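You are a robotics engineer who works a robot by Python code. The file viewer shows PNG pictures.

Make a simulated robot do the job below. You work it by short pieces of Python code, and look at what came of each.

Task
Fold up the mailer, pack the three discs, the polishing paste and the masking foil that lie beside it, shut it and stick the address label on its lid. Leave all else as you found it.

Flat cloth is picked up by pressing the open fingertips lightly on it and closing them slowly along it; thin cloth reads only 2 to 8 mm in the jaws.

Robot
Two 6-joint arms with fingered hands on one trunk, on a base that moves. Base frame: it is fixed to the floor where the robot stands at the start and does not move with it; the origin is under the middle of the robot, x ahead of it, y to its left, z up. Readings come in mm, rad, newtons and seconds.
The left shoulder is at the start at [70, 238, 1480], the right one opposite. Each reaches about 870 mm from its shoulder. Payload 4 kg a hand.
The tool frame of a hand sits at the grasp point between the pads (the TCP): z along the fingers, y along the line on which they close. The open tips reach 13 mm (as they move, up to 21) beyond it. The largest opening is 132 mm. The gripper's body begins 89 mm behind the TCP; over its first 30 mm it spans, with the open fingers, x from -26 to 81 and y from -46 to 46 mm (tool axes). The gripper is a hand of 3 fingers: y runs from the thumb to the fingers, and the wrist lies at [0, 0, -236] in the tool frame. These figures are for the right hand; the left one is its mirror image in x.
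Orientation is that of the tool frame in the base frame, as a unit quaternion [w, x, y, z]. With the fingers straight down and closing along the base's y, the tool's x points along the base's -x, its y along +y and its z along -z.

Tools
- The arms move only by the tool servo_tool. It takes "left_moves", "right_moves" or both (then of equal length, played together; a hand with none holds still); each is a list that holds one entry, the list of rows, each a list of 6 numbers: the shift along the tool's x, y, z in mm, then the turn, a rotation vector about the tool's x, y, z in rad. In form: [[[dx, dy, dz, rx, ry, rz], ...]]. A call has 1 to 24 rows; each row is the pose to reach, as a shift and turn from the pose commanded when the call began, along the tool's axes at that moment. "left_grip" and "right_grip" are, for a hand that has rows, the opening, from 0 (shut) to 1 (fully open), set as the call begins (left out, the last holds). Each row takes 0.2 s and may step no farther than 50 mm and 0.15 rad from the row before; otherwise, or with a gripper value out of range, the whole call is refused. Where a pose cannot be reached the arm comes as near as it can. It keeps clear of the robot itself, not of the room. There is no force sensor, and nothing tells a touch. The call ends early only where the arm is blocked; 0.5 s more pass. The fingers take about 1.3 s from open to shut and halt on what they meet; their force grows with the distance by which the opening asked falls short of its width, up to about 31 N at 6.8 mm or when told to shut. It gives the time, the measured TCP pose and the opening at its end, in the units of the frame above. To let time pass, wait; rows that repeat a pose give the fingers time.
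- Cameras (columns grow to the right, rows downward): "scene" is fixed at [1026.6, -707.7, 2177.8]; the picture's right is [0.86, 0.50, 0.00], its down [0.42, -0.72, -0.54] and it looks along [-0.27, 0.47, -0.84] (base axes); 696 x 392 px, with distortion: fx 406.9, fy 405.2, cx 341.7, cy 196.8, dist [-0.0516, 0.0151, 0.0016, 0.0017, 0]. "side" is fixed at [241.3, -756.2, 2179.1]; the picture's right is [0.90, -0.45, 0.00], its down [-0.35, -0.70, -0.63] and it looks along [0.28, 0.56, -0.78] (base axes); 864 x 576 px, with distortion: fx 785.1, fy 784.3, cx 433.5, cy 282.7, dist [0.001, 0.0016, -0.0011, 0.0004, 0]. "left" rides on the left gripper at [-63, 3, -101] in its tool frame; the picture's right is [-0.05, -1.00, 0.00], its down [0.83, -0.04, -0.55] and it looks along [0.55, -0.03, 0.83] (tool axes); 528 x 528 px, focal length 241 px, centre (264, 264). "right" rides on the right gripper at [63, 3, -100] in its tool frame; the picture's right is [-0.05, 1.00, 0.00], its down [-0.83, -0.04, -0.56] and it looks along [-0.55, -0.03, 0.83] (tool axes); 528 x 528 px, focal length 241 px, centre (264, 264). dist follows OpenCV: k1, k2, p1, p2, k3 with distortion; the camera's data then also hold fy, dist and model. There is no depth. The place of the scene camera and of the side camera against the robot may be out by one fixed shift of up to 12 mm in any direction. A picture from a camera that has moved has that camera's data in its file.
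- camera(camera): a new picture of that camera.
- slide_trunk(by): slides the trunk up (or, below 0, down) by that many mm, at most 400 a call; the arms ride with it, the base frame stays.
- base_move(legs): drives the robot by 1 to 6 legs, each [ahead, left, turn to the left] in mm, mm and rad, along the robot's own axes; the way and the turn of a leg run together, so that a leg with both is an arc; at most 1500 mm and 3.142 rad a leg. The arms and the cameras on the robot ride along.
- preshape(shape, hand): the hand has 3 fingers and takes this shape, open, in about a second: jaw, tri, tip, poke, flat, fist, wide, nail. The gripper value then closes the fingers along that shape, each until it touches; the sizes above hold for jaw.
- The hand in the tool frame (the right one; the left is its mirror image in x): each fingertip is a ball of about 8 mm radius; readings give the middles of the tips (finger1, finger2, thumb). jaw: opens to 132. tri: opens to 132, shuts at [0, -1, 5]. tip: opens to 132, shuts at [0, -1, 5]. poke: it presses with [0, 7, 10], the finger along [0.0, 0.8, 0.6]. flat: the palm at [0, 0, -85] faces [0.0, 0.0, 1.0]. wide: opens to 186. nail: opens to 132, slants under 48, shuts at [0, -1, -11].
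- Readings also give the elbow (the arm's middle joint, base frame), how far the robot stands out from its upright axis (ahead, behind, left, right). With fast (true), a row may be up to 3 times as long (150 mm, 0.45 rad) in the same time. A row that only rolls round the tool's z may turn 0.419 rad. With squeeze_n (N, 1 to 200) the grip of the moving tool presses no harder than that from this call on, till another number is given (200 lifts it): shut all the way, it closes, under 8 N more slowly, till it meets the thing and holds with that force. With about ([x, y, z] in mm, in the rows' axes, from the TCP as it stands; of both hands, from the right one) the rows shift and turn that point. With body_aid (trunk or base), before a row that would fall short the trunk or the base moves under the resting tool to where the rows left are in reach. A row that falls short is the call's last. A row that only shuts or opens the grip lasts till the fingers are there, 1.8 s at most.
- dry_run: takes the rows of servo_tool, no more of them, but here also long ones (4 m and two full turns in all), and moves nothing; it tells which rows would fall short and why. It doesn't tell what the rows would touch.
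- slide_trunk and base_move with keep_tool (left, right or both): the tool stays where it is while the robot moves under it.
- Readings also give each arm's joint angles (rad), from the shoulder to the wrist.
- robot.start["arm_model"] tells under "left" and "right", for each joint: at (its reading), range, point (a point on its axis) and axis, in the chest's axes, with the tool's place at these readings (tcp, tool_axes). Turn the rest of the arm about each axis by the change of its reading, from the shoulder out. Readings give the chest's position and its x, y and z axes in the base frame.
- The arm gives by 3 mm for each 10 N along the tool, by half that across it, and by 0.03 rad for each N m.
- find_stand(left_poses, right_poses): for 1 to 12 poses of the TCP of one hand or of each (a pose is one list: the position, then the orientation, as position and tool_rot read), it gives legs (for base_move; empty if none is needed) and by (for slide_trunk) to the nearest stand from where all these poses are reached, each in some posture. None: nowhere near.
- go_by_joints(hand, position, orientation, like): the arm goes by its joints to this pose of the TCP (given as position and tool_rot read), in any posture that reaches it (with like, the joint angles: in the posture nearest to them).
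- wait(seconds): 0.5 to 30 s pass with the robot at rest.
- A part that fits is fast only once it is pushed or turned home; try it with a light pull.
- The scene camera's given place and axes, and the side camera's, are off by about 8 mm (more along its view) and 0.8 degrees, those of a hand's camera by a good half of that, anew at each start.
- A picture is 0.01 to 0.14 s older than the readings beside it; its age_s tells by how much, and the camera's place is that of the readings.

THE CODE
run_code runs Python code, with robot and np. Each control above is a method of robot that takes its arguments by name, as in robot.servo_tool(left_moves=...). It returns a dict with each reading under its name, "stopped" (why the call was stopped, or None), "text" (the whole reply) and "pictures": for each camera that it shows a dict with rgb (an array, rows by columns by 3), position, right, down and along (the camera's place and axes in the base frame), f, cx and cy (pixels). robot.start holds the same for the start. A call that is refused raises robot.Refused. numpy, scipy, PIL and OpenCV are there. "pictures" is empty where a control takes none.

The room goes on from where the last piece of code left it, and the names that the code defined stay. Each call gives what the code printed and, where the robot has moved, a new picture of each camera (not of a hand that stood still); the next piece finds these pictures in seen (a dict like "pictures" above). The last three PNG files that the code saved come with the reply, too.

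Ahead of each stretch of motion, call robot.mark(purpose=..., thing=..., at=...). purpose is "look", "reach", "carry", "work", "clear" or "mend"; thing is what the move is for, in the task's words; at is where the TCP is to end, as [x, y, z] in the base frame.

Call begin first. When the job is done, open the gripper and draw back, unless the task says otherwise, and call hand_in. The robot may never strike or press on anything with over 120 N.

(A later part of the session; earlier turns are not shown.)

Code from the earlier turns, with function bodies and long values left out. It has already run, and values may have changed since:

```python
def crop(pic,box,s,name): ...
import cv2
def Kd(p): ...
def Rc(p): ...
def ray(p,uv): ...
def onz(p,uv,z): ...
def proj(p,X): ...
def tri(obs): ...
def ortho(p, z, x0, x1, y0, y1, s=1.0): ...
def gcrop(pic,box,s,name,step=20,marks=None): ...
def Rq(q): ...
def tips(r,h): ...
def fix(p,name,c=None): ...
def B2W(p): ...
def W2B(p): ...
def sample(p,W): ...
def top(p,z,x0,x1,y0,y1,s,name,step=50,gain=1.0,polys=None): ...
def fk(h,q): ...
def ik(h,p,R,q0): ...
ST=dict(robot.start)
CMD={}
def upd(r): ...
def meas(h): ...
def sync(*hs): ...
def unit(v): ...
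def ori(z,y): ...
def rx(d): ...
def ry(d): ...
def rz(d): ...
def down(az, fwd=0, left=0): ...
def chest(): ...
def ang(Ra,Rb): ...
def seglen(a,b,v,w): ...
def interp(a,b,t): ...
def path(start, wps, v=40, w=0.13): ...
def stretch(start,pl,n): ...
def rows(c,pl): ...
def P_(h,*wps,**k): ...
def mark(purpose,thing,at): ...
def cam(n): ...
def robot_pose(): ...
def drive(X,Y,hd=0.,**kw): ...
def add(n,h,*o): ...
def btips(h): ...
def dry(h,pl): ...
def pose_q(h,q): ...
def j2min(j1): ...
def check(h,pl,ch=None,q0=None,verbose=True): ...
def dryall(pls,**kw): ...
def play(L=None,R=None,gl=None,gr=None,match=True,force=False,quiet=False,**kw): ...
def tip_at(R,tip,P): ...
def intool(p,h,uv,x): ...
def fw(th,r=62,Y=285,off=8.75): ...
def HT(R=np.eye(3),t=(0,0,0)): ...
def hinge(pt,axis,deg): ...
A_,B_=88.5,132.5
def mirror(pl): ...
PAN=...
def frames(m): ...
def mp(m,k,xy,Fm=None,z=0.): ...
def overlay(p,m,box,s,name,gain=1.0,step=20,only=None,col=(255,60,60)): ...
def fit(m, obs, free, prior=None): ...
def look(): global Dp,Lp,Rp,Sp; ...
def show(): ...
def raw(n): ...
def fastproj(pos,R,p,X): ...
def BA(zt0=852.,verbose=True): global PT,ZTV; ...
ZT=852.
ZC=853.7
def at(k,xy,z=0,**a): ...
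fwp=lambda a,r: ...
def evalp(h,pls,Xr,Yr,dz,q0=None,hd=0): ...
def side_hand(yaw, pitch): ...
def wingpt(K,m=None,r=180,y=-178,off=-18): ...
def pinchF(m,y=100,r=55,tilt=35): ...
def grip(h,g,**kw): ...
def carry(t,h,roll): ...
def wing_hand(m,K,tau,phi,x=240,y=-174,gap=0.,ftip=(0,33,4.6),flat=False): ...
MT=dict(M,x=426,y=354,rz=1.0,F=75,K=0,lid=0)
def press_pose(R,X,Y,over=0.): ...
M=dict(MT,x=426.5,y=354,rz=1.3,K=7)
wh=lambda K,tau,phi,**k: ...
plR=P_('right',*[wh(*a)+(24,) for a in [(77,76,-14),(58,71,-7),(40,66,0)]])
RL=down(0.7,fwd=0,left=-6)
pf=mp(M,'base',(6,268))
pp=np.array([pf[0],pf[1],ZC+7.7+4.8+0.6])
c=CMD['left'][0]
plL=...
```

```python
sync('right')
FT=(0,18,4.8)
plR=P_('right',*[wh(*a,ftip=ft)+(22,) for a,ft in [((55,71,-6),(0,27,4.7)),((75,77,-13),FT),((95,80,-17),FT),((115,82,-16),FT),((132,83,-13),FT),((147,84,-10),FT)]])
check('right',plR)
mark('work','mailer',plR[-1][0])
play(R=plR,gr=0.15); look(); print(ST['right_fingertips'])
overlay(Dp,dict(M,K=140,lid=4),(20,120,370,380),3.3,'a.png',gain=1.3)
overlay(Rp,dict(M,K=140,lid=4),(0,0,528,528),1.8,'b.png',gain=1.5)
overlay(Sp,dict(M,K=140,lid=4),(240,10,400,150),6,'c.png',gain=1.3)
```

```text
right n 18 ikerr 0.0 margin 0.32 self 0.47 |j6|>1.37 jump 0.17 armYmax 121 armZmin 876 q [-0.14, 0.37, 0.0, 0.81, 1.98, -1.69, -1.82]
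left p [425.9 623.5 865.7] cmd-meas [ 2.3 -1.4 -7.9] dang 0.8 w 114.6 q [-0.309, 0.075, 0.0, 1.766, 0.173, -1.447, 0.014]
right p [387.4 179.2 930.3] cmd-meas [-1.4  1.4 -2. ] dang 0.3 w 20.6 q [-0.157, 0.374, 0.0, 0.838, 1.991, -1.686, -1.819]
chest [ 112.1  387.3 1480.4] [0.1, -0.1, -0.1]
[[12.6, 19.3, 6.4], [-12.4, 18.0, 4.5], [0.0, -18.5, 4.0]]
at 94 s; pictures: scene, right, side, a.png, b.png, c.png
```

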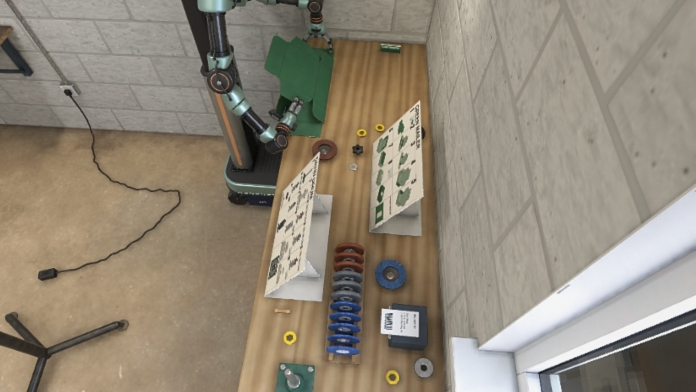

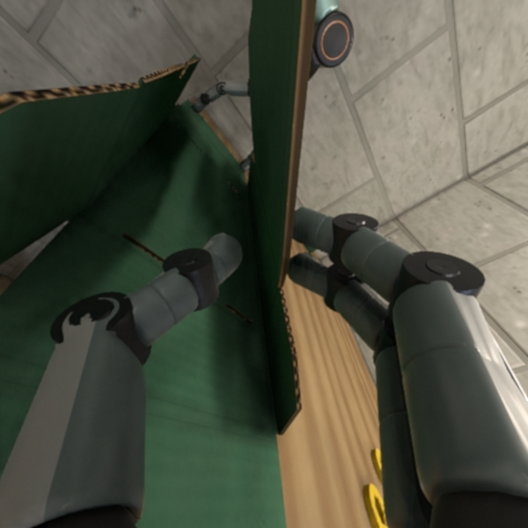

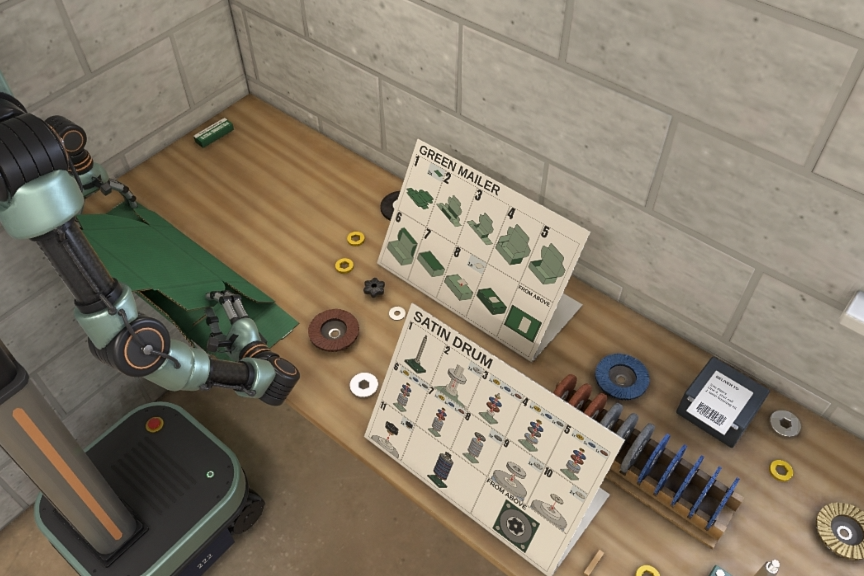

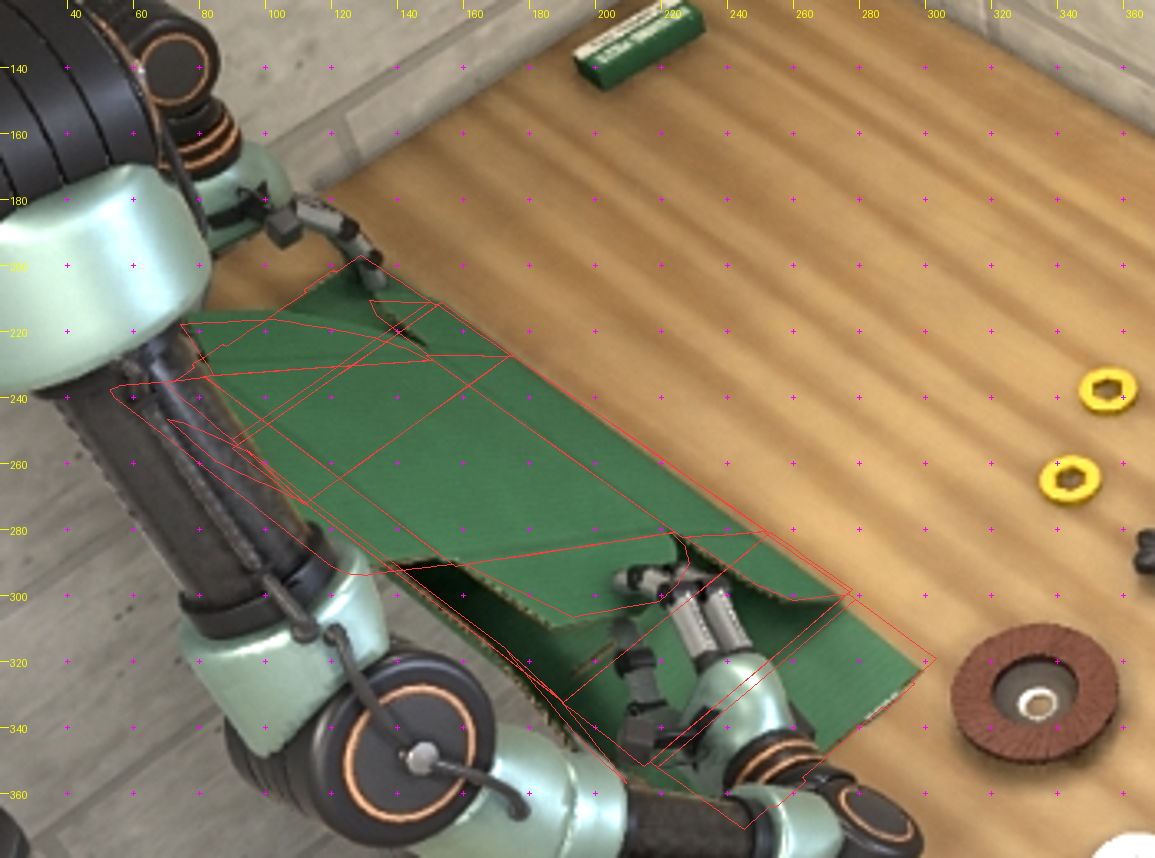

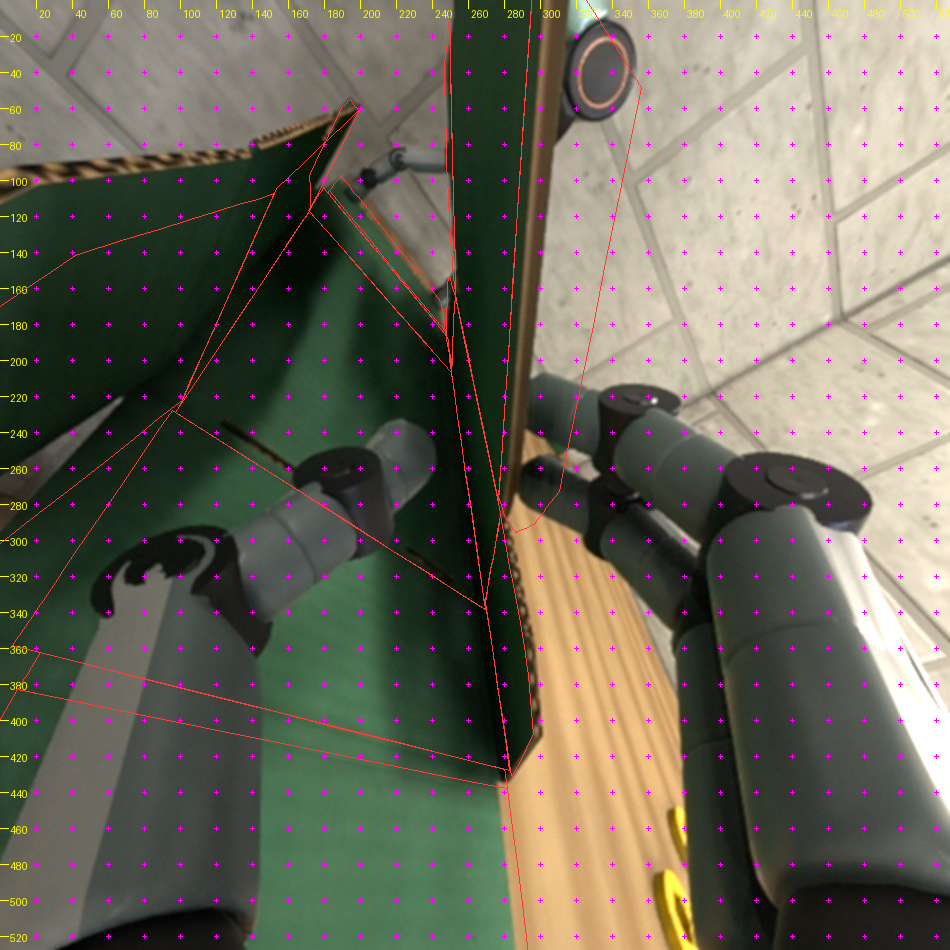

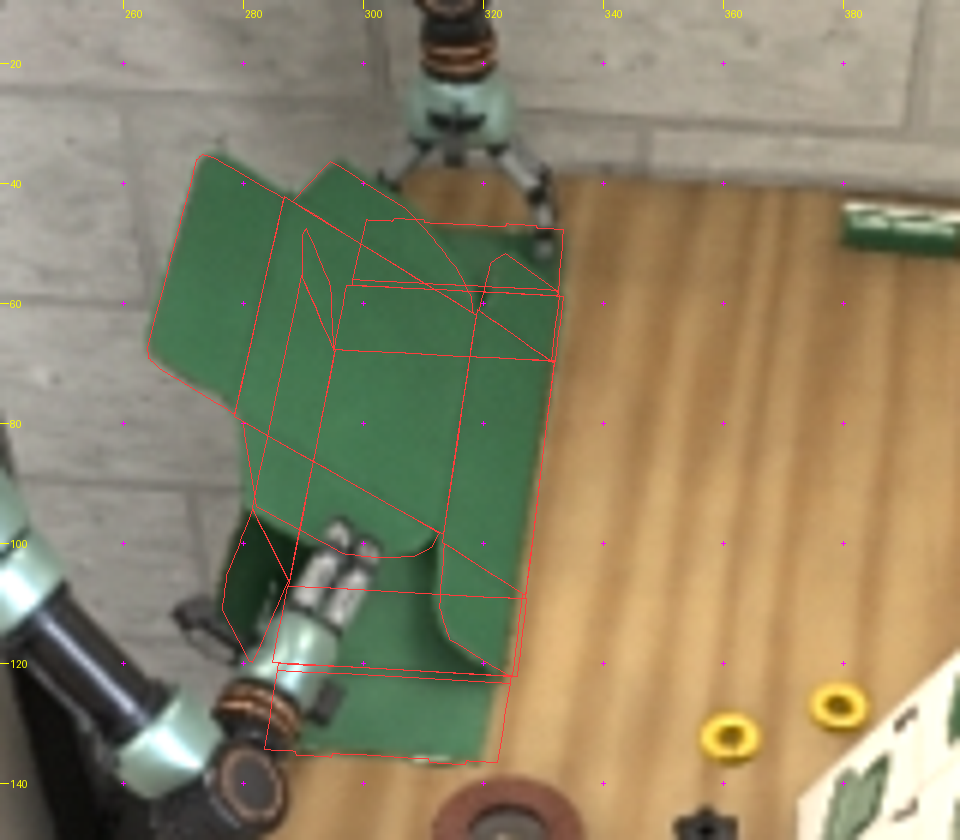

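```python
plR=P_('right',wh(153,84,-9,ftip=FT)+(8,))
play(R=plR,quiet=True); Rk=cam('right'); overlay(Rk,dict(M,K=143,lid=5),(0,0,528,528),1.5,'c.png',gain=1.5)
plR=P_('right',*[wh(*a,ftip=FT)+(28,) for a in [(135,83,-13),(115,82,-16),(95,80,-17),(78,77,-13),(62,73,-8)]])
mark('clear','mailer',plR[-1][0])
play(R=plR,gr=0.3); look()
overlay(Dp,dict(M,K=66,lid=0),(40,60,370,380),3.3,'a.png',gain=1.3)
overlay(Sp,dict(M,K=66,lid=0),(260,0,420,150),6,'b.png',gain=1.3)
```

```text
left p [427.3 622.4 865.7] cmd-meas [ 0.9 -0.4 -7.9] dang 0.7 w 114.3 q [-0.309, 0.075, 0.0, 1.766, 0.173, -1.447, 0.014]
right p [582.6 186.8 989.4] cmd-meas [-3.3 -0.2 -0.8] dang 0.2 w 40.1 q [0.183, 0.365, 0.0, 0.977, 1.702, -1.51, 0.093]
chest [ 113.   386.6 1479.4] [0.1, -0.06, -0.1]
at 99 s; pictures: scene, right, side, c.png, a.png, b.png
```

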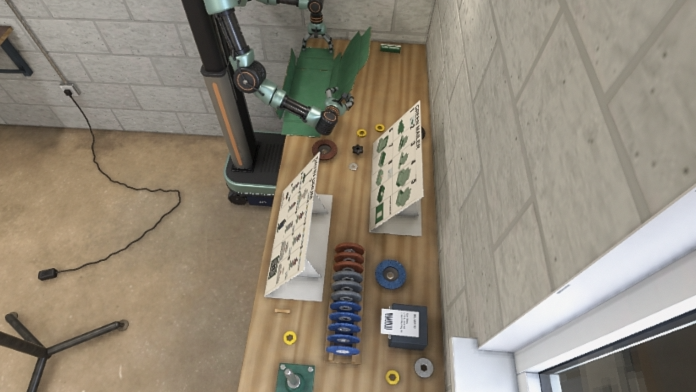

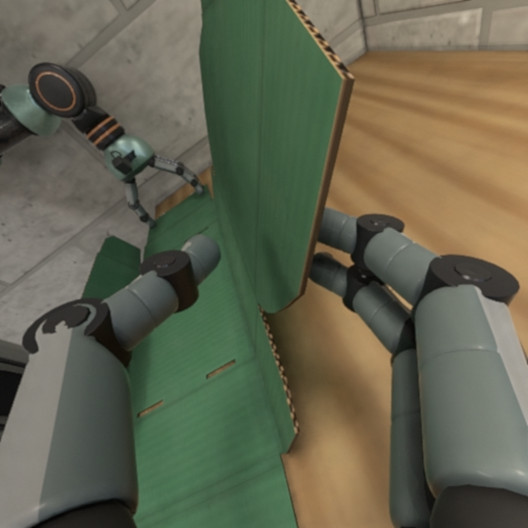

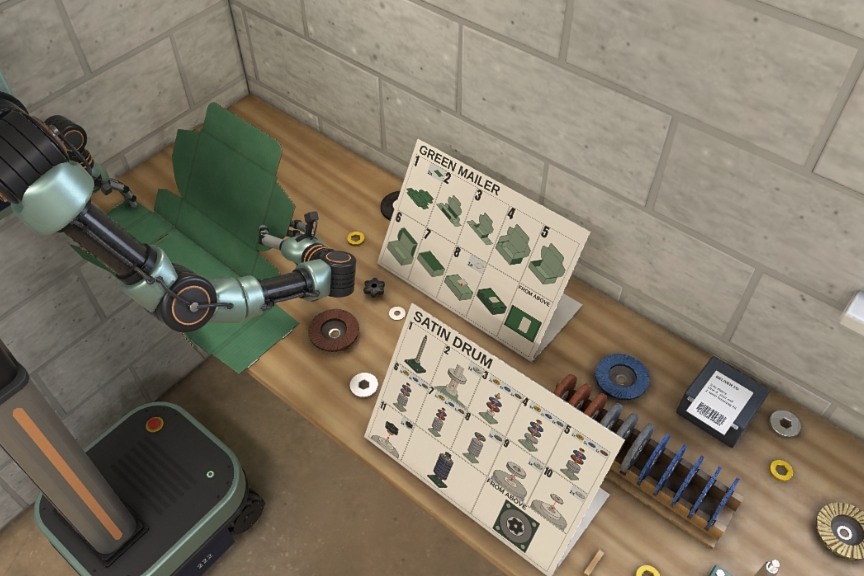

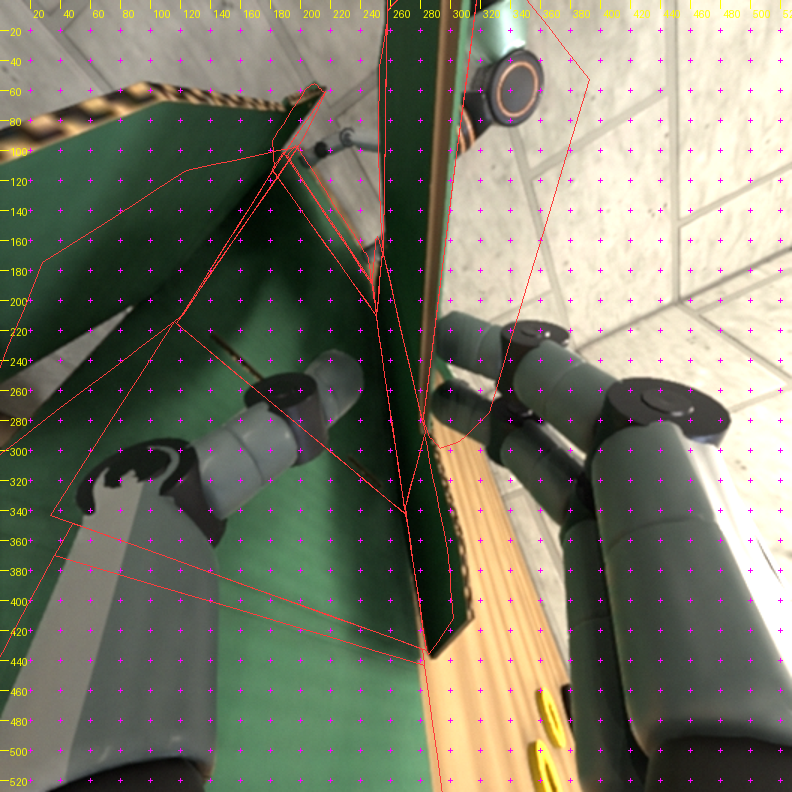

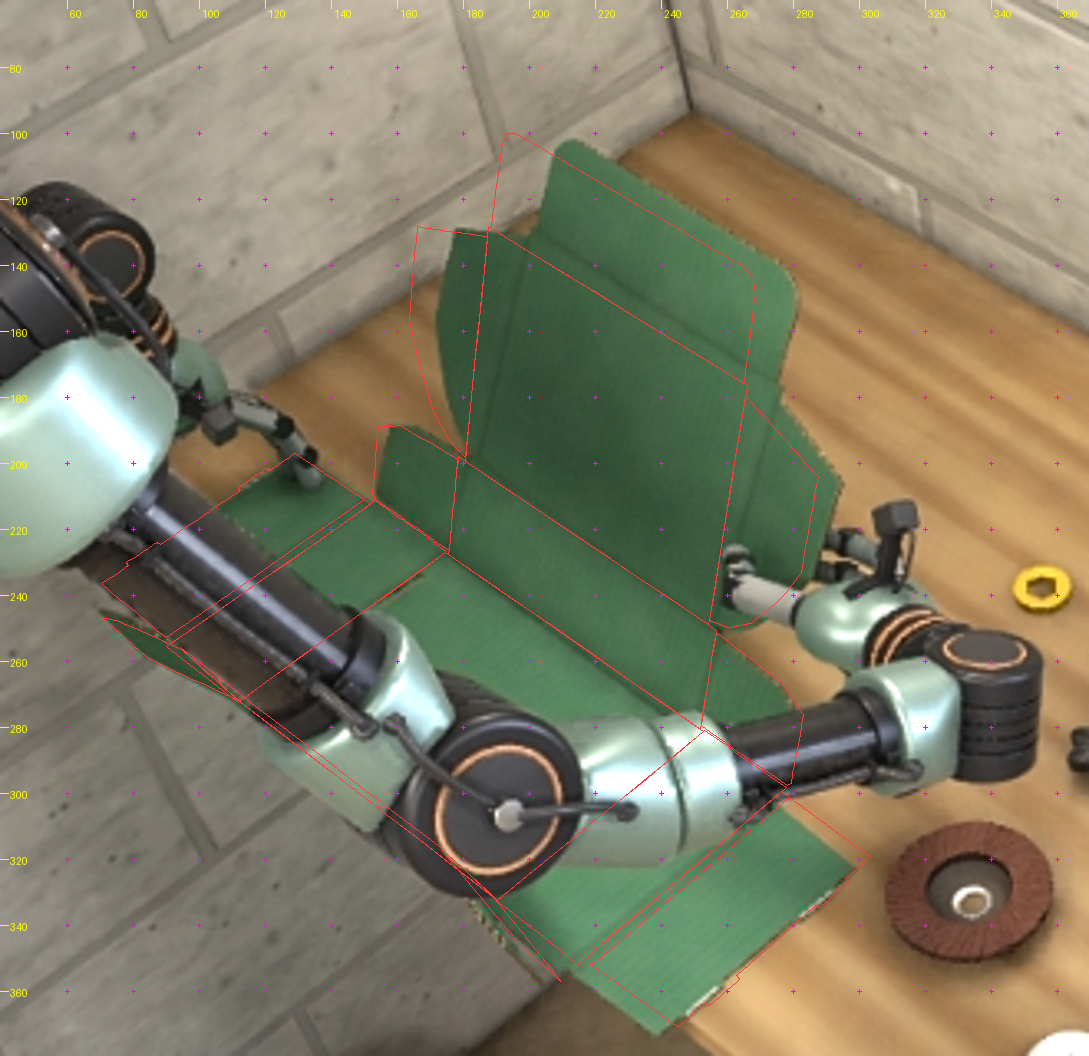

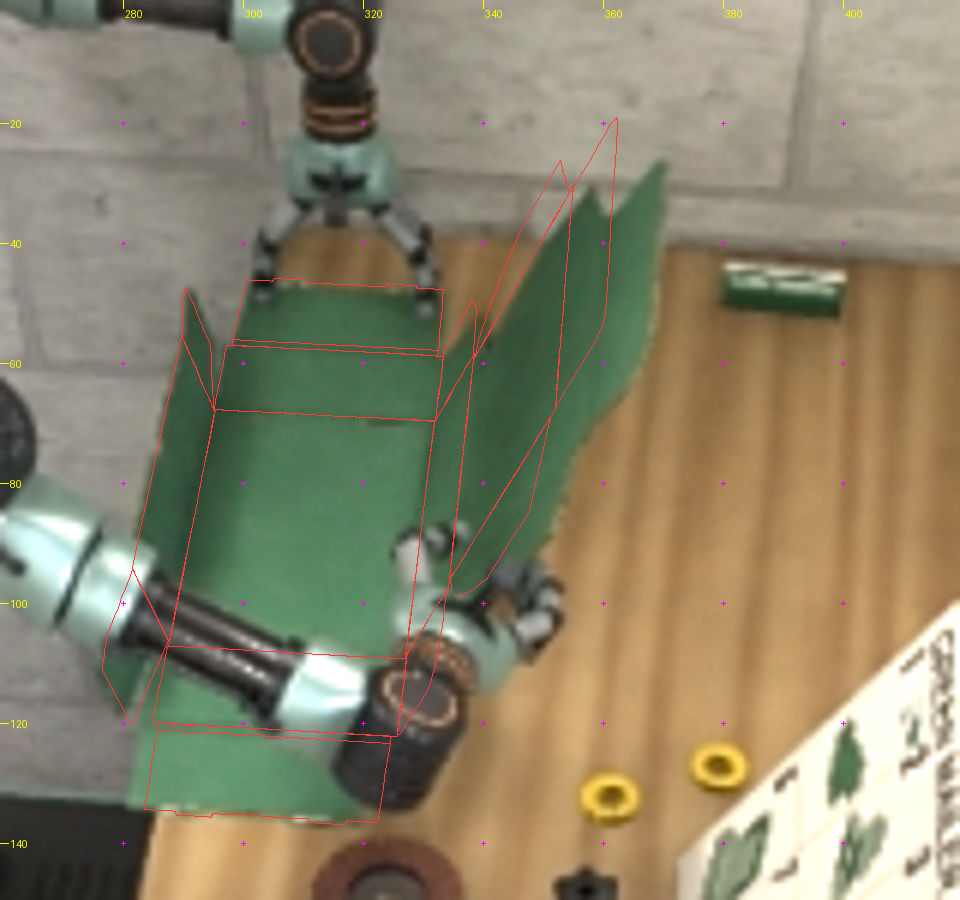

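```python
obs=[(Dp,'IR',(-83,-293.5),(238.5,373)),(Dp,'IR',(83,-293.5),(299,322.3)),(Dp,'WL',(312,191),(177.5,128.5)),(Dp,'tuck',(411,113),(209.5,102.5)),(Dp,'tuck',(411,-113),(280,146)),(Dp,'eKL',(149,214),(157,188.5)),(Dp,'eKL',(92,213),(152.7,211)),(Dp,'WR',(312,-191),(294,205)),
(Sp,'WL',(312,191),(358,29.7)),(Sp,'tuck',(411,113),(370,25.5)),(Sp,'IR',(-83,-293.5),(280.7,133.3)),
(Rp,'WR',(312,-191),(349,78)),(Rp,'WR',(243,-191),(302,293)),(Rp,'lid',(168,-122),(262,308)),(Rp,'eKR',(149,-214),(297,430)),(Rp,'eKR',(92,-213),(285,454)),(Rp,'base',(46,-126.5),(221,369)),(Rp,'base',(-47,-126.5),(151,408)),(Rp,'eFL',(-149,214),(108,236))]
M=fit(dict(M,K=62,lid=-2),obs,['x','y','rz','K','lid','WR','eKR'])
print(np.linalg.inv(frames(M)['WR'])@np.c_[btips('right'),np.ones(3)].T)
overlay(Rp,M,(0,0,528,528),1.8,'c.png',gain=1.3)
```

```text
{'x': 421.6, 'y': 353.2, 'rz': -0.1, 'K': 56.6, 'lid': 2.3, 'WR': 0.3, 'eKR': 0.1} res [  3.4   0.3   2.2  -0.3   0.3  -0.3   0.2  -2.3   2.4  -2.2   0.9   0.5   0.4  -0.2   2.8  -0.7   0.4   0.1   0.4  -1.1   1.1   0.9  -0.6   0.6   2.    1.2
  -4.3 -13.9  -0.1  -0.7  -0.5  -2.3  -0.    1.    1.    1.7   3.5   2.8]
[[ 256.3  233.1  240.3]
 [-167.  -171.1 -154.8]
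 [ -16.2  -17.5   37.9]
 [   1.     1.     1. ]]
at 99 s; pictures: c.png
```

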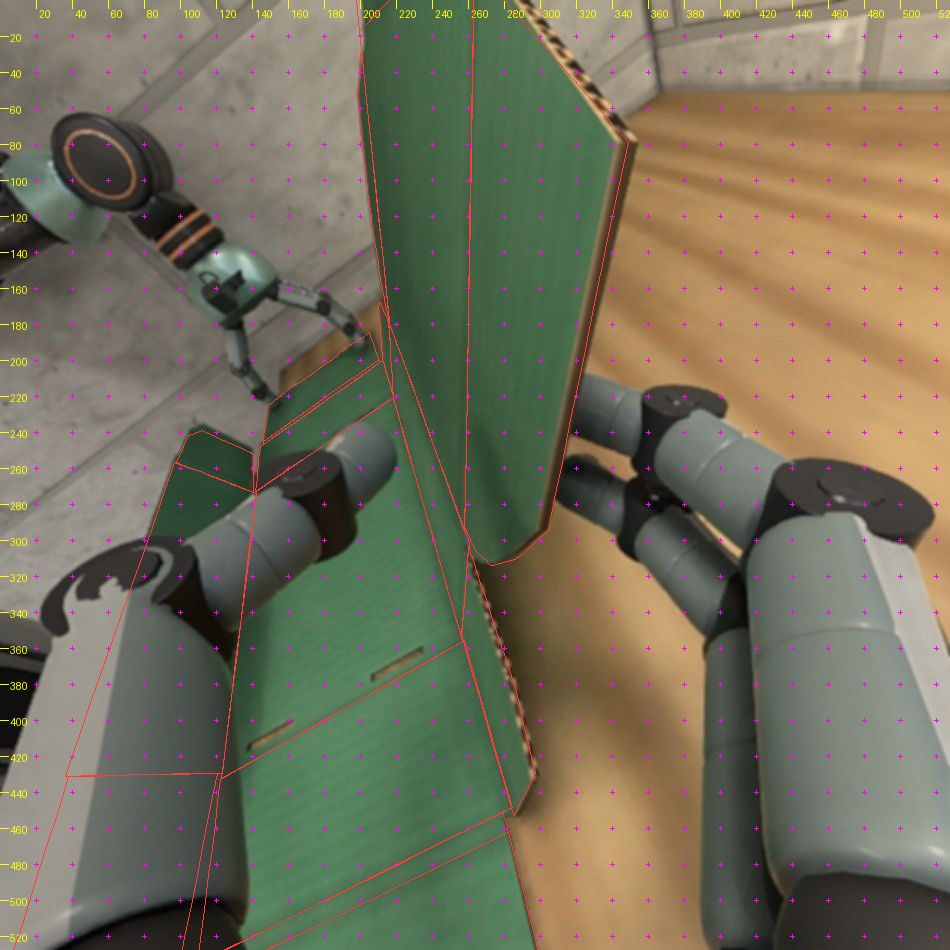

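```python
from matplotlib.path import Path as MPath
```

```text
Traceback (most recent call last):
  File "code61", line 2, in <module>
    from matplotlib.path import Path as MPath
ModuleNotFoundError: No module named 'matplotlib'
at 99 s; pictures: none, as the robot has not moved
```

```python
def hand_spheres(h,w):
    b=w/2+8 if w>0 else 0.5; sx=1 if h=='right' else -1; S_=[];N=[]
    for nm,x,sg in (('f',12,1),('f',-12,1),('t',0,-1)):
        ball=np.array([x,sg*b,4.5]); dip=np.array([x,sg*(0.66*b+19),-18-0.05*b]); pip=np.array([x,sg*(0.33*b+33.5),-47-0.08*b]); ba=np.array([x,sg*35,-100.])
        for t in (0,.33,.66): S_.append(np.r_[ball+(dip-ball)*t,8+t]);N.append(nm+('tip' if t==0 else 'dist'))
        for t in (0,.33,.66): S_.append(np.r_[dip+(pip-dip)*t,11.5 if t==0 else 10]);N.append(nm+'mid')
        for t in (0,.25,.5,.75): S_.append(np.r_[pip+(ba-pip)*t,14 if t==0 else 12.5]);N.append(nm+'prox')
    for y in (-22,0,22):
        for z in (-112,-135): S_.append([0,y,z,26]);N.append('palm')
    S_+= [[0,0,-165,38],[0,0,-195,42],[0,0,-236,58],[sx*64,3,-106,20],[sx*45,3,-125,12],[-sx*40,0,-135,16]];N+=['wr','wr','wr','cam','cam','clip']
    return np.array(S_,float),N
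def pdist(m,k,pts,Fm):
    L=(np.linalg.inv(Fm[k])@np.c_[pts,np.ones(len(pts))].T).T[:,:3]; poly=np.array(PAN[k][3],np.float32)
    d=np.array([max(0,-cv2.pointPolygonTest(poly,(float(a),float(b)),True)) for a,b,_ in L])
    return np.hypot(d,L[:,2])-1.2
def clear(h,pose,w,m,lim=10,skip=(),other=None):
    Sx,N=hand_spheres(h,w); pts=Sx[:,:3]@pose[1].T+pose[0]; Fm=frames(m); out=[]
    for k in PAN:
        if k in skip: continue
        d=pdist(m,k,pts,Fm)-Sx[:,3]; i=d.argmin()
        if d[i]<lim: out.append('%s:%s %.0f'%(k,N[i],d[i]))
    d=np.hypot(np.maximum(0,354.5-pts[:,0]),np.maximum(0,pts[:,2]-ZT))-Sx[:,3]; i=d.argmin()
    if d[i]<lim: out.append('bench:%s %.0f'%(N[i],d[i]))
    d=735-pts[:,1]-Sx[:,3]; i=d.argmin()
    if d[i]<lim: out.append('roomwall:%s %.0f'%(N[i],d[i]))
    if other is not None:
        S2,N2=hand_spheres(other[0],other[2]); p2=S2[:,:3]@other[1][1].T+other[1][0]
        d=np.linalg.norm(pts[:,None]-p2[None],axis=2)-Sx[:,3][:,None]-S2[:,3][None]; i,j=np.unravel_index(d.argmin(),d.shape)
        if d[i,j]<lim+10: out.append('other:%s-%s %.0f'%(N[i],N2[j],d[i,j]))
    return out
def ear_pose(m,wall,side,beta,psi,e,w,hh=45,d=66,dW=0,gap=0.):
    # pushing digit: the one on the wall's outer side; hand's y points to +X
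    sg=1 if side=='L' else -1; sx=1 if wall=='K' else -1
    mm=dict(m); mm[wall]=m[wall]+dW; mm['e'+wall+side]=beta; Fm=frames(mm); Rw=Fm[wall][:3,:3]
    u=Rw[:,0]*sx; v=-sg*Rw[:,1]; n=Rw[:,2]; ps,ee=np.radians(psi),np.radians(e)
    z=np.cos(ee)*(v*np.cos(ps)-n*np.sin(ps))-np.sin(ee)*u; out=-n*np.cos(ps)-v*np.sin(ps)
    R=ori(z,out*sx); tip=(0,sx*(w/2+8),4.6)
    return (tip_at(R,tip,mp(mm,'e'+wall+side,(sx*(A_+hh),sg*(129.3+d)),Fm,z=-10-gap)),R),mm
seqK=[(0,2,0,4),(20,8,8,0),(45,16,9,0),(70,25,5,0),(95,34,0,0),(120,43,-5,0),(143,52,-9,0),(163,60,-11,0)]
seqF=[(-11,-5,0,4),(15,2,6,0),(40,10,7,0),(65,18,4,0),(90,26,0,0),(115,34,-4,0),(140,42,-8,0),(162,50,-9,0)]
PK=[];PF=[]
for b,ps,dW,gp in seqK:
    po,mm=ear_pose(M,'K','R',b,ps,32,40,dW=dW,gap=gp); PK.append(po); print(b,po[0],clear('right',po,40,mm))
for s in evalp('right',PK,110,388,0): print(s)
M2=dict(M,eKR=75)
for b,ps,dW,gp in seqF:
    po,mm=ear_pose(M2,'F','R',b,ps,45,40,hh=48,dW=dW,gap=gp); PF.append(po); print(b,po[0],clear('right',po,40,mm))
for s in evalp('right',PF,110,388,0): print(s)
```

```text
0 [524.1 154.8 900.3] ['eKR:ftip 5']
20 [492.7 158.4 913.5] ['eKR:ftip -1']
45 [467.8 174.1 924. ] ['eKR:ftip -2']
70 [457.1 200.2 935.3] ['eKR:ftip -4']
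95 [459.2 232.1 943.1] ['eKR:ftip -5']
120 [472.5 264.4 943. ] ['eKR:ftip -5']
143 [491.7 290.2 933.8] ['eKR:ftip -5']
163 [510.1 306.3 919.1] ['eKR:ftip -5']
e9 s0.55 q[0.61, 0.31, 0.19, 1.08, -1.67, -0.29] elb[381, 54, 1248]
e31 s0.58 q[0.64, 0.33, 0.03, 1.15, -1.64, -0.47] elb[385, 47, 1254]
e65 s0.56 q[0.58, 0.33, 0.03, 1.23, -1.64, -0.47] elb[373, 48, 1244]
e95 s0.52 q[0.57, 0.3, 0.03, 1.25, -1.62, -0.33] elb[372, 58, 1239]
e119 s0.47 q[0.6, 0.24, 0.03, 1.2, -1.57, -0.13] elb[381, 75, 1240]
e133 s0.42 q[0.66, 0.16, 0.03, 1.07, -1.47, 0.15] elb[399, 101, 1250]
e135 s0.34 q[0.74, 0.06, 0.03, 0.86, -1.36, 0.48] elb[418, 132, 1264]
e131 s0.26 q[0.79, -0.04, 0.03, 0.63, -1.23, 0.81] elb[429, 163, 1276]
-11 [320.7 156.3 902.7] ['eFR:ttip 5']
15 [359.8 155.4 909.1] ['eFR:ttip 1']
40 [387.9 168.6 912.4] ['eFR:ttip 1']
65 [404.7 192.5 919.1] ['eFR:ttip 1', 'eKR:ftip 6']
90 [409.  223.3 926.4] ['eFR:ttip 1', 'eKR:fprox 10']
115 [400.4 255.7 930.4] ['eFR:ttip 1']
140 [380.2 284.4 928.6] ['eFR:ttip 1']
162 [358.2 303.  920.2] ['eFR:ttip 1']
e0 s0.72 q[-0.75, 0.57, 1.73, 1.58, -0.88, -0.6] elb[19, -22, 1261]
e0 s0.70 q[-0.55, 0.55, 1.7, 1.4, -1.13, -0.42] elb[64, -17, 1231]
e0 s0.62 q[-0.39, 0.47, 1.65, 1.25, -1.35, -0.41] elb[101, 6, 1204]
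e0 s0.53 q[-0.3, 0.38, 1.67, 1.11, -1.47, -0.47] elb[120, 34, 1186]
e0 s0.41 q[-0.27, 0.26, 1.72, 0.95, -1.57, -0.55] elb[127, 68, 1173]
e0 s0.27 q[-0.28, 0.12, 1.8, 0.75, -1.65, -0.67] elb[121, 112, 1166]
e0 s0.12 q[-0.34, -0.03, 1.87, 0.53, -1.71, -0.83] elb[104, 162, 1167]
e0 s-0.03 q[-0.37, -0.18, 1.88, 0.3, -1.75, -1.0] elb[94, 207, 1174]
at 99 s; pictures: none, as the robot has not moved
```

```python
seqK=[(0,30,30,0,4),(20,33,32,8,0),(45,38,34,9,0),(70,44,36,5,0),(95,50,38,0,0),(120,57,38,-5,0),(143,64,38,-9,0),(163,70,38,-11,0)]
PK=[]
for b,ps,e,dW,gp in seqK:
    po,mm=ear_pose(M,'K','R',b,ps,e,40,dW=dW,gap=gp+2.5); PK.append(po); print(b,po[0],clear('right',po,40,mm))
for s in evalp('right',PK,110,388,0): print(s)
```

```text
0 [527.7 168.3 897.8] ['eKR:fmid 2']
20 [497.2 169.5 911.4] ['eKR:ftip 2']
45 [472.8 182.6 921.9] ['eKR:ftip 2']
70 [461.7 206.3 933.1] ['eKR:ftip 0']
95 [463.  236.3 941. ] ['eKR:ftip -2']
120 [475.6 267.5 941.1] ['eKR:ftip -3']
143 [494.  292.6 932.2] ['eKR:ftip -4']
163 [511.8 308.3 918. ] ['eKR:ftip -4']
e0 s0.50 q[0.04, 0.35, 1.18, 1.25, -1.38, 0.42] elb[221, 42, 1180]
e0 s0.55 q[-0.18, 0.4, 1.46, 1.28, -1.23, 0.45] elb[157, 26, 1184]
e0 s0.55 q[-0.32, 0.4, 1.67, 1.17, -1.14, 0.61] elb[116, 28, 1190]
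e0 s0.46 q[-0.36, 0.31, 1.82, 0.94, -1.21, 0.86] elb[101, 54, 1183]
e0 s0.29 q[-0.32, 0.14, 1.9, 0.67, -1.39, 1.04] elb[108, 106, 1169]
e0 s0.09 q[-0.26, -0.06, 1.89, 0.39, -1.5, 1.14] elb[127, 170, 1163]
e0 s-0.07 q[-0.19, -0.22, 1.81, 0.14, -1.52, 1.21] elb[152, 221, 1167]
e0 s-0.16 q[-0.12, -0.31, 1.7, -0.02, -1.48, 1.29] elb[173, 248, 1173]
at 99 s; pictures: none, as the robot has not moved
```

```python
seqK=[(0,28,30,0,5),(20,30,28,8,0),(45,33,25,9,0),(70,37,22,5,0),(95,41,19,0,0),(120,46,16,-5,1),(143,50,13,-9,1),(163,53,10,-11,1)]
PK=[]
for b,ps,e,dW,gp in seqK:
    po,mm=ear_pose(M,'K','R',b,ps,e,40,dW=dW,gap=gp+1); PK.append(po); print(b,po[0],clear('right',po,40,mm))
for s in evalp('right',PK,110,388,0): print(s)
sync('right'); c,Rc_=CMD['right']
appr=[(c-Rc_[:,2]*40+[0,-5,0],None),(PK[0][0]-PK[0][1][:,2]*55+[0,-5,8],PK[0][1]),PK[0]]
pl=P_('right',*appr,v=25)
for po in pl: print(po[0],clear('right',po,40,M,lim=8))
```

```text
0 [527.  167.4 898.2] ['eKR:fmid 2']
20 [495.2 168.5 912. ] ['eKR:ftip 1']
45 [470.3 181.2 922.3] ['eKR:ftip 1']
70 [458.9 204.4 933.6] ['eKR:ftip -1']
95 [459.7 233.7 941.6] ['eKR:ftip -1']
120 [471.4 263.5 942.4] ['eKR:ftip -0']
143 [488.7 287.9 934.6] ['eKR:ftip 0']
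163 [505.4 303.  921.5] ['eKR:ftip 1']
e0 s0.50 q[0.06, 0.35, 1.14, 1.26, -1.4, 0.38] elb[228, 41, 1181]
e0 s0.56 q[-0.17, 0.41, 1.39, 1.4, -1.23, 0.32] elb[161, 23, 1185]
e0 s0.58 q[-0.32, 0.43, 1.54, 1.46, -1.11, 0.34] elb[117, 18, 1193]
e0 s0.54 q[-0.4, 0.39, 1.67, 1.38, -1.04, 0.49] elb[92, 29, 1195]
e0 s0.45 q[-0.43, 0.3, 1.77, 1.22, -1.03, 0.67] elb[80, 55, 1189]
e0 s0.32 q[-0.42, 0.17, 1.82, 1.01, -1.04, 0.83] elb[78, 98, 1179]
e0 s0.19 q[-0.39, 0.04, 1.8, 0.84, -1.04, 0.91] elb[87, 138, 1172]
e0 s0.11 q[-0.36, -0.04, 1.74, 0.76, -0.98, 0.92] elb[97, 164, 1169]
[579.1 165.3 994.5] ['WR:ftip 2']
[575.6 143.7 999.6] []
[562.5 137.9 985.1] []
[549.5 132.  970.6] []
[536.4 126.2 956. ] []
[523.4 120.3 941.5] []
[524.6 136.  927.1] []
[525.8 151.7 912.6] ['eKR:ftip -4']
[527.  167.4 898.2] ['eKR:fmid 2']
at 99 s; pictures: none, as the robot has not moved
```

```python
appr=[(c-Rc_[:,2]*38+[0,-5,0],None),(PK[0][0]+[8,-52,22],PK[0][1]),(PK[0][0]+[3,-30,2],PK[0][1]),PK[0]+(15,)]
pl=P_('right',*appr,v=25)
print([clear('right',po,40,M,lim=3) for po in pl])
mark('reach','mailer',PK[0][0]); play(R=pl,quiet=True)
Ra=cam('right'); overlay(Ra,M,(0,0,528,528),1.5,'a.png',gain=1.4)
mark('work','mailer',PK[-1][0]); play(R=P_('right',*PK[1:],v=20)); look()
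overlay(Rp,dict(M,eKR=150,K=50),(0,0,528,528),1.8,'b.png',gain=1.4)
overlay(Dp,dict(M,eKR=150,K=50),(40,60,370,380),3.3,'c.png',gain=1.3)
```

```text
[['WR:ftip 2'], [], [], [], [], [], [], [], [], [], ['eKR:fmid 2']]
left p [427.4 623.6 865.7] cmd-meas [ 0.8 -1.5 -7.9] dang 0.9 w 115.7 q [-0.307, 0.075, 0.0, 1.766, 0.173, -1.447, 0.014]
right p [503.5 303.  923.4] cmd-meas [ 1.9  0.  -1.9] dang 0.4 w 39.9 q [-0.368, -0.049, 0.0, 1.754, 0.745, -0.983, 0.92]
chest [ 112.   387.5 1479.6] [0.08, -0.1, -0.1]
at 105 s; pictures: scene, right, side, a.png, b.png, c.png
```

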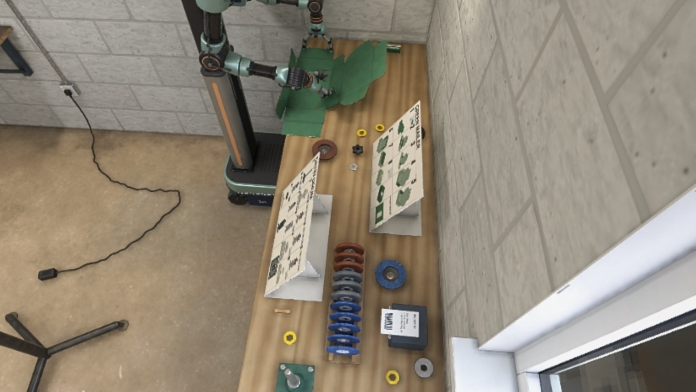

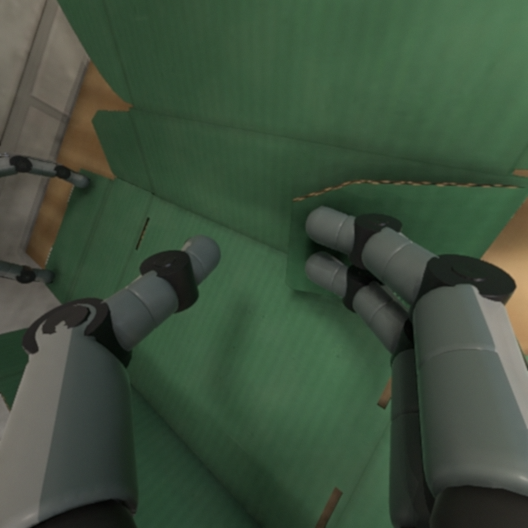

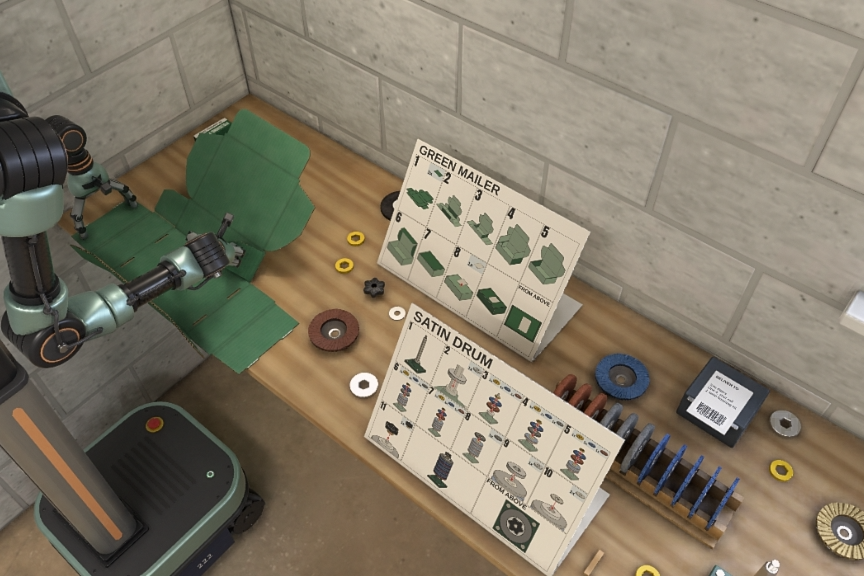

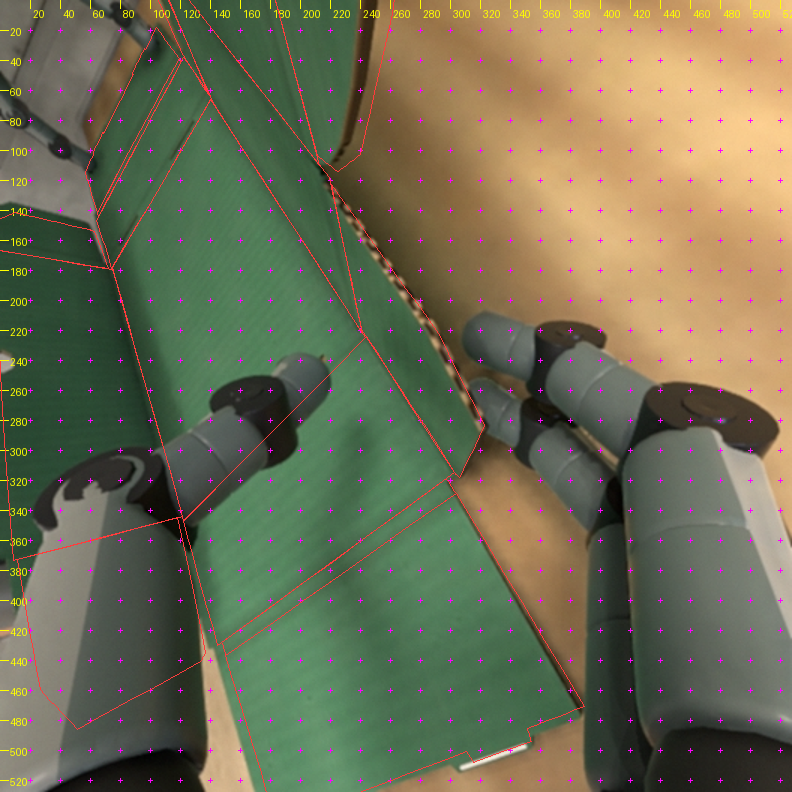

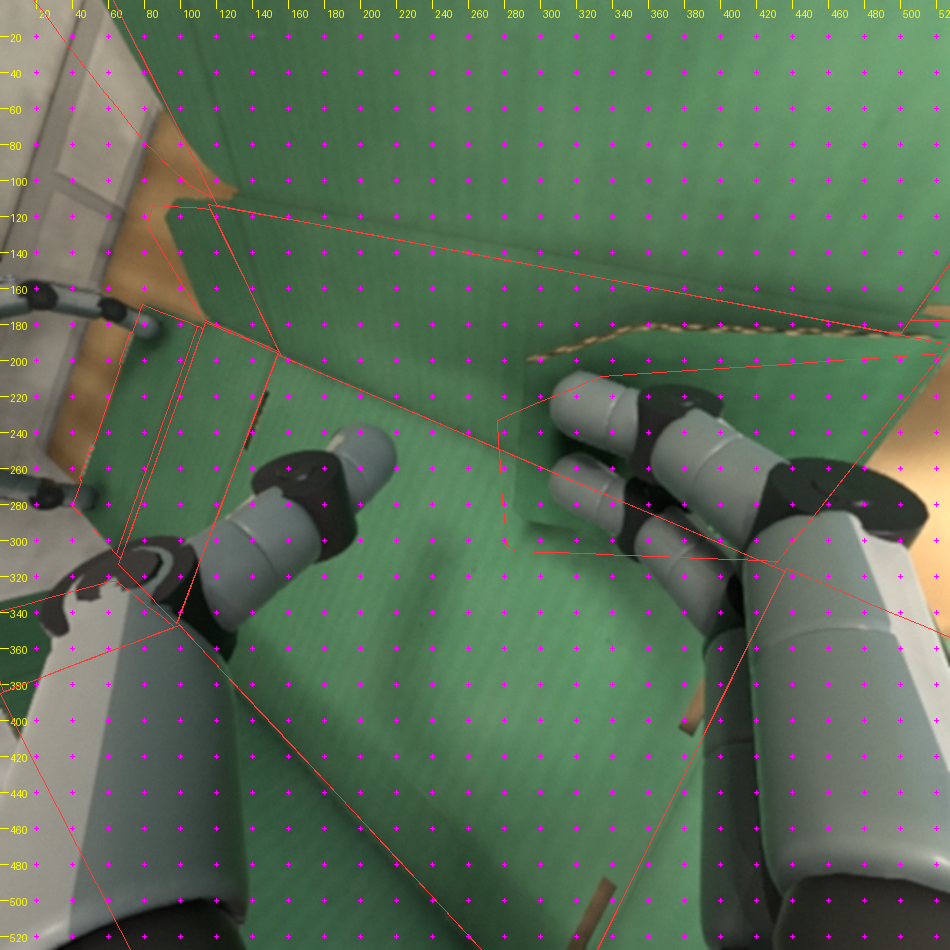

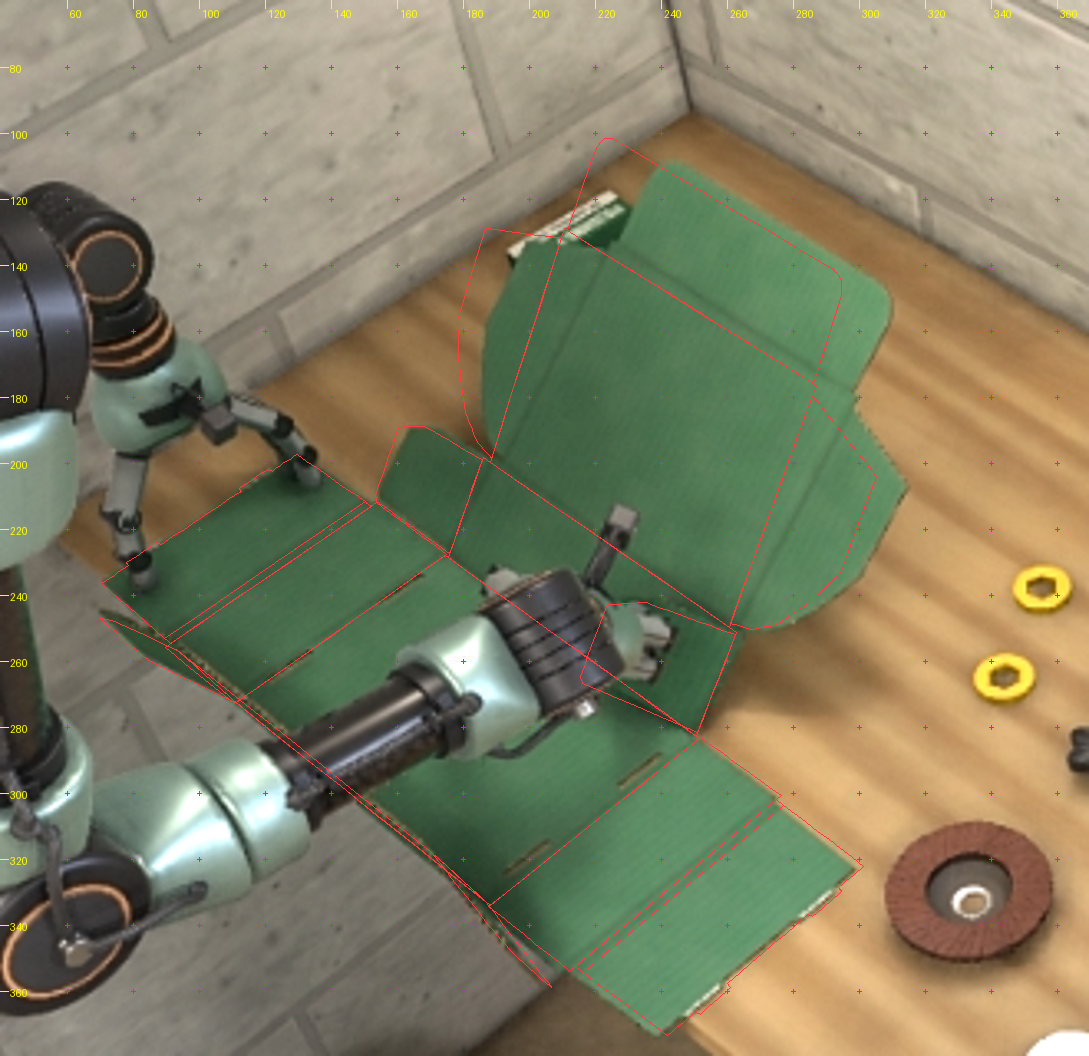

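```python
back=[ear_pose(M,'K','R',b,ps,e,40,dW=dW,gap=2)[0] for b,ps,e,dW in [(140,50,13,-9),(115,45,17,-5),(88,40,20,-1),(62,36,23,0)]]
out1=(back[-1][0]+[-14,-30,12],back[-1][1])
M2=dict(M,eKR=75)
print(clear('right',out1,40,M2))
mark('clear','mailer',out1[0]); play(R=P_('right',*back,out1,v=28)); look()
overlay(Rp,M2,(0,0,528,528),1.8,'b.png',gain=1.4)
overlay(Dp,M2,(40,60,370,380),3.3,'c.png',gain=1.3)
```

```text
[]
left p [427.4 623.4 865.3] cmd-meas [ 0.8 -1.4 -7.5] dang 0.8 w 115.0 q [-0.305, 0.077, 0.0, 1.765, 0.175, -1.447, 0.014]
right p [455.  166.2 948.7] cmd-meas [ 1.6 -0.9 -1.9] dang 0.3 w 39.3 q [-0.389, 0.525, 0.0, 1.682, 1.454, -1.105, 0.599]
chest [ 111.9  386.  1480. ] [0.11, -0.09, -0.1]
at 108 s; pictures: scene, right, side, b.png, c.png
```

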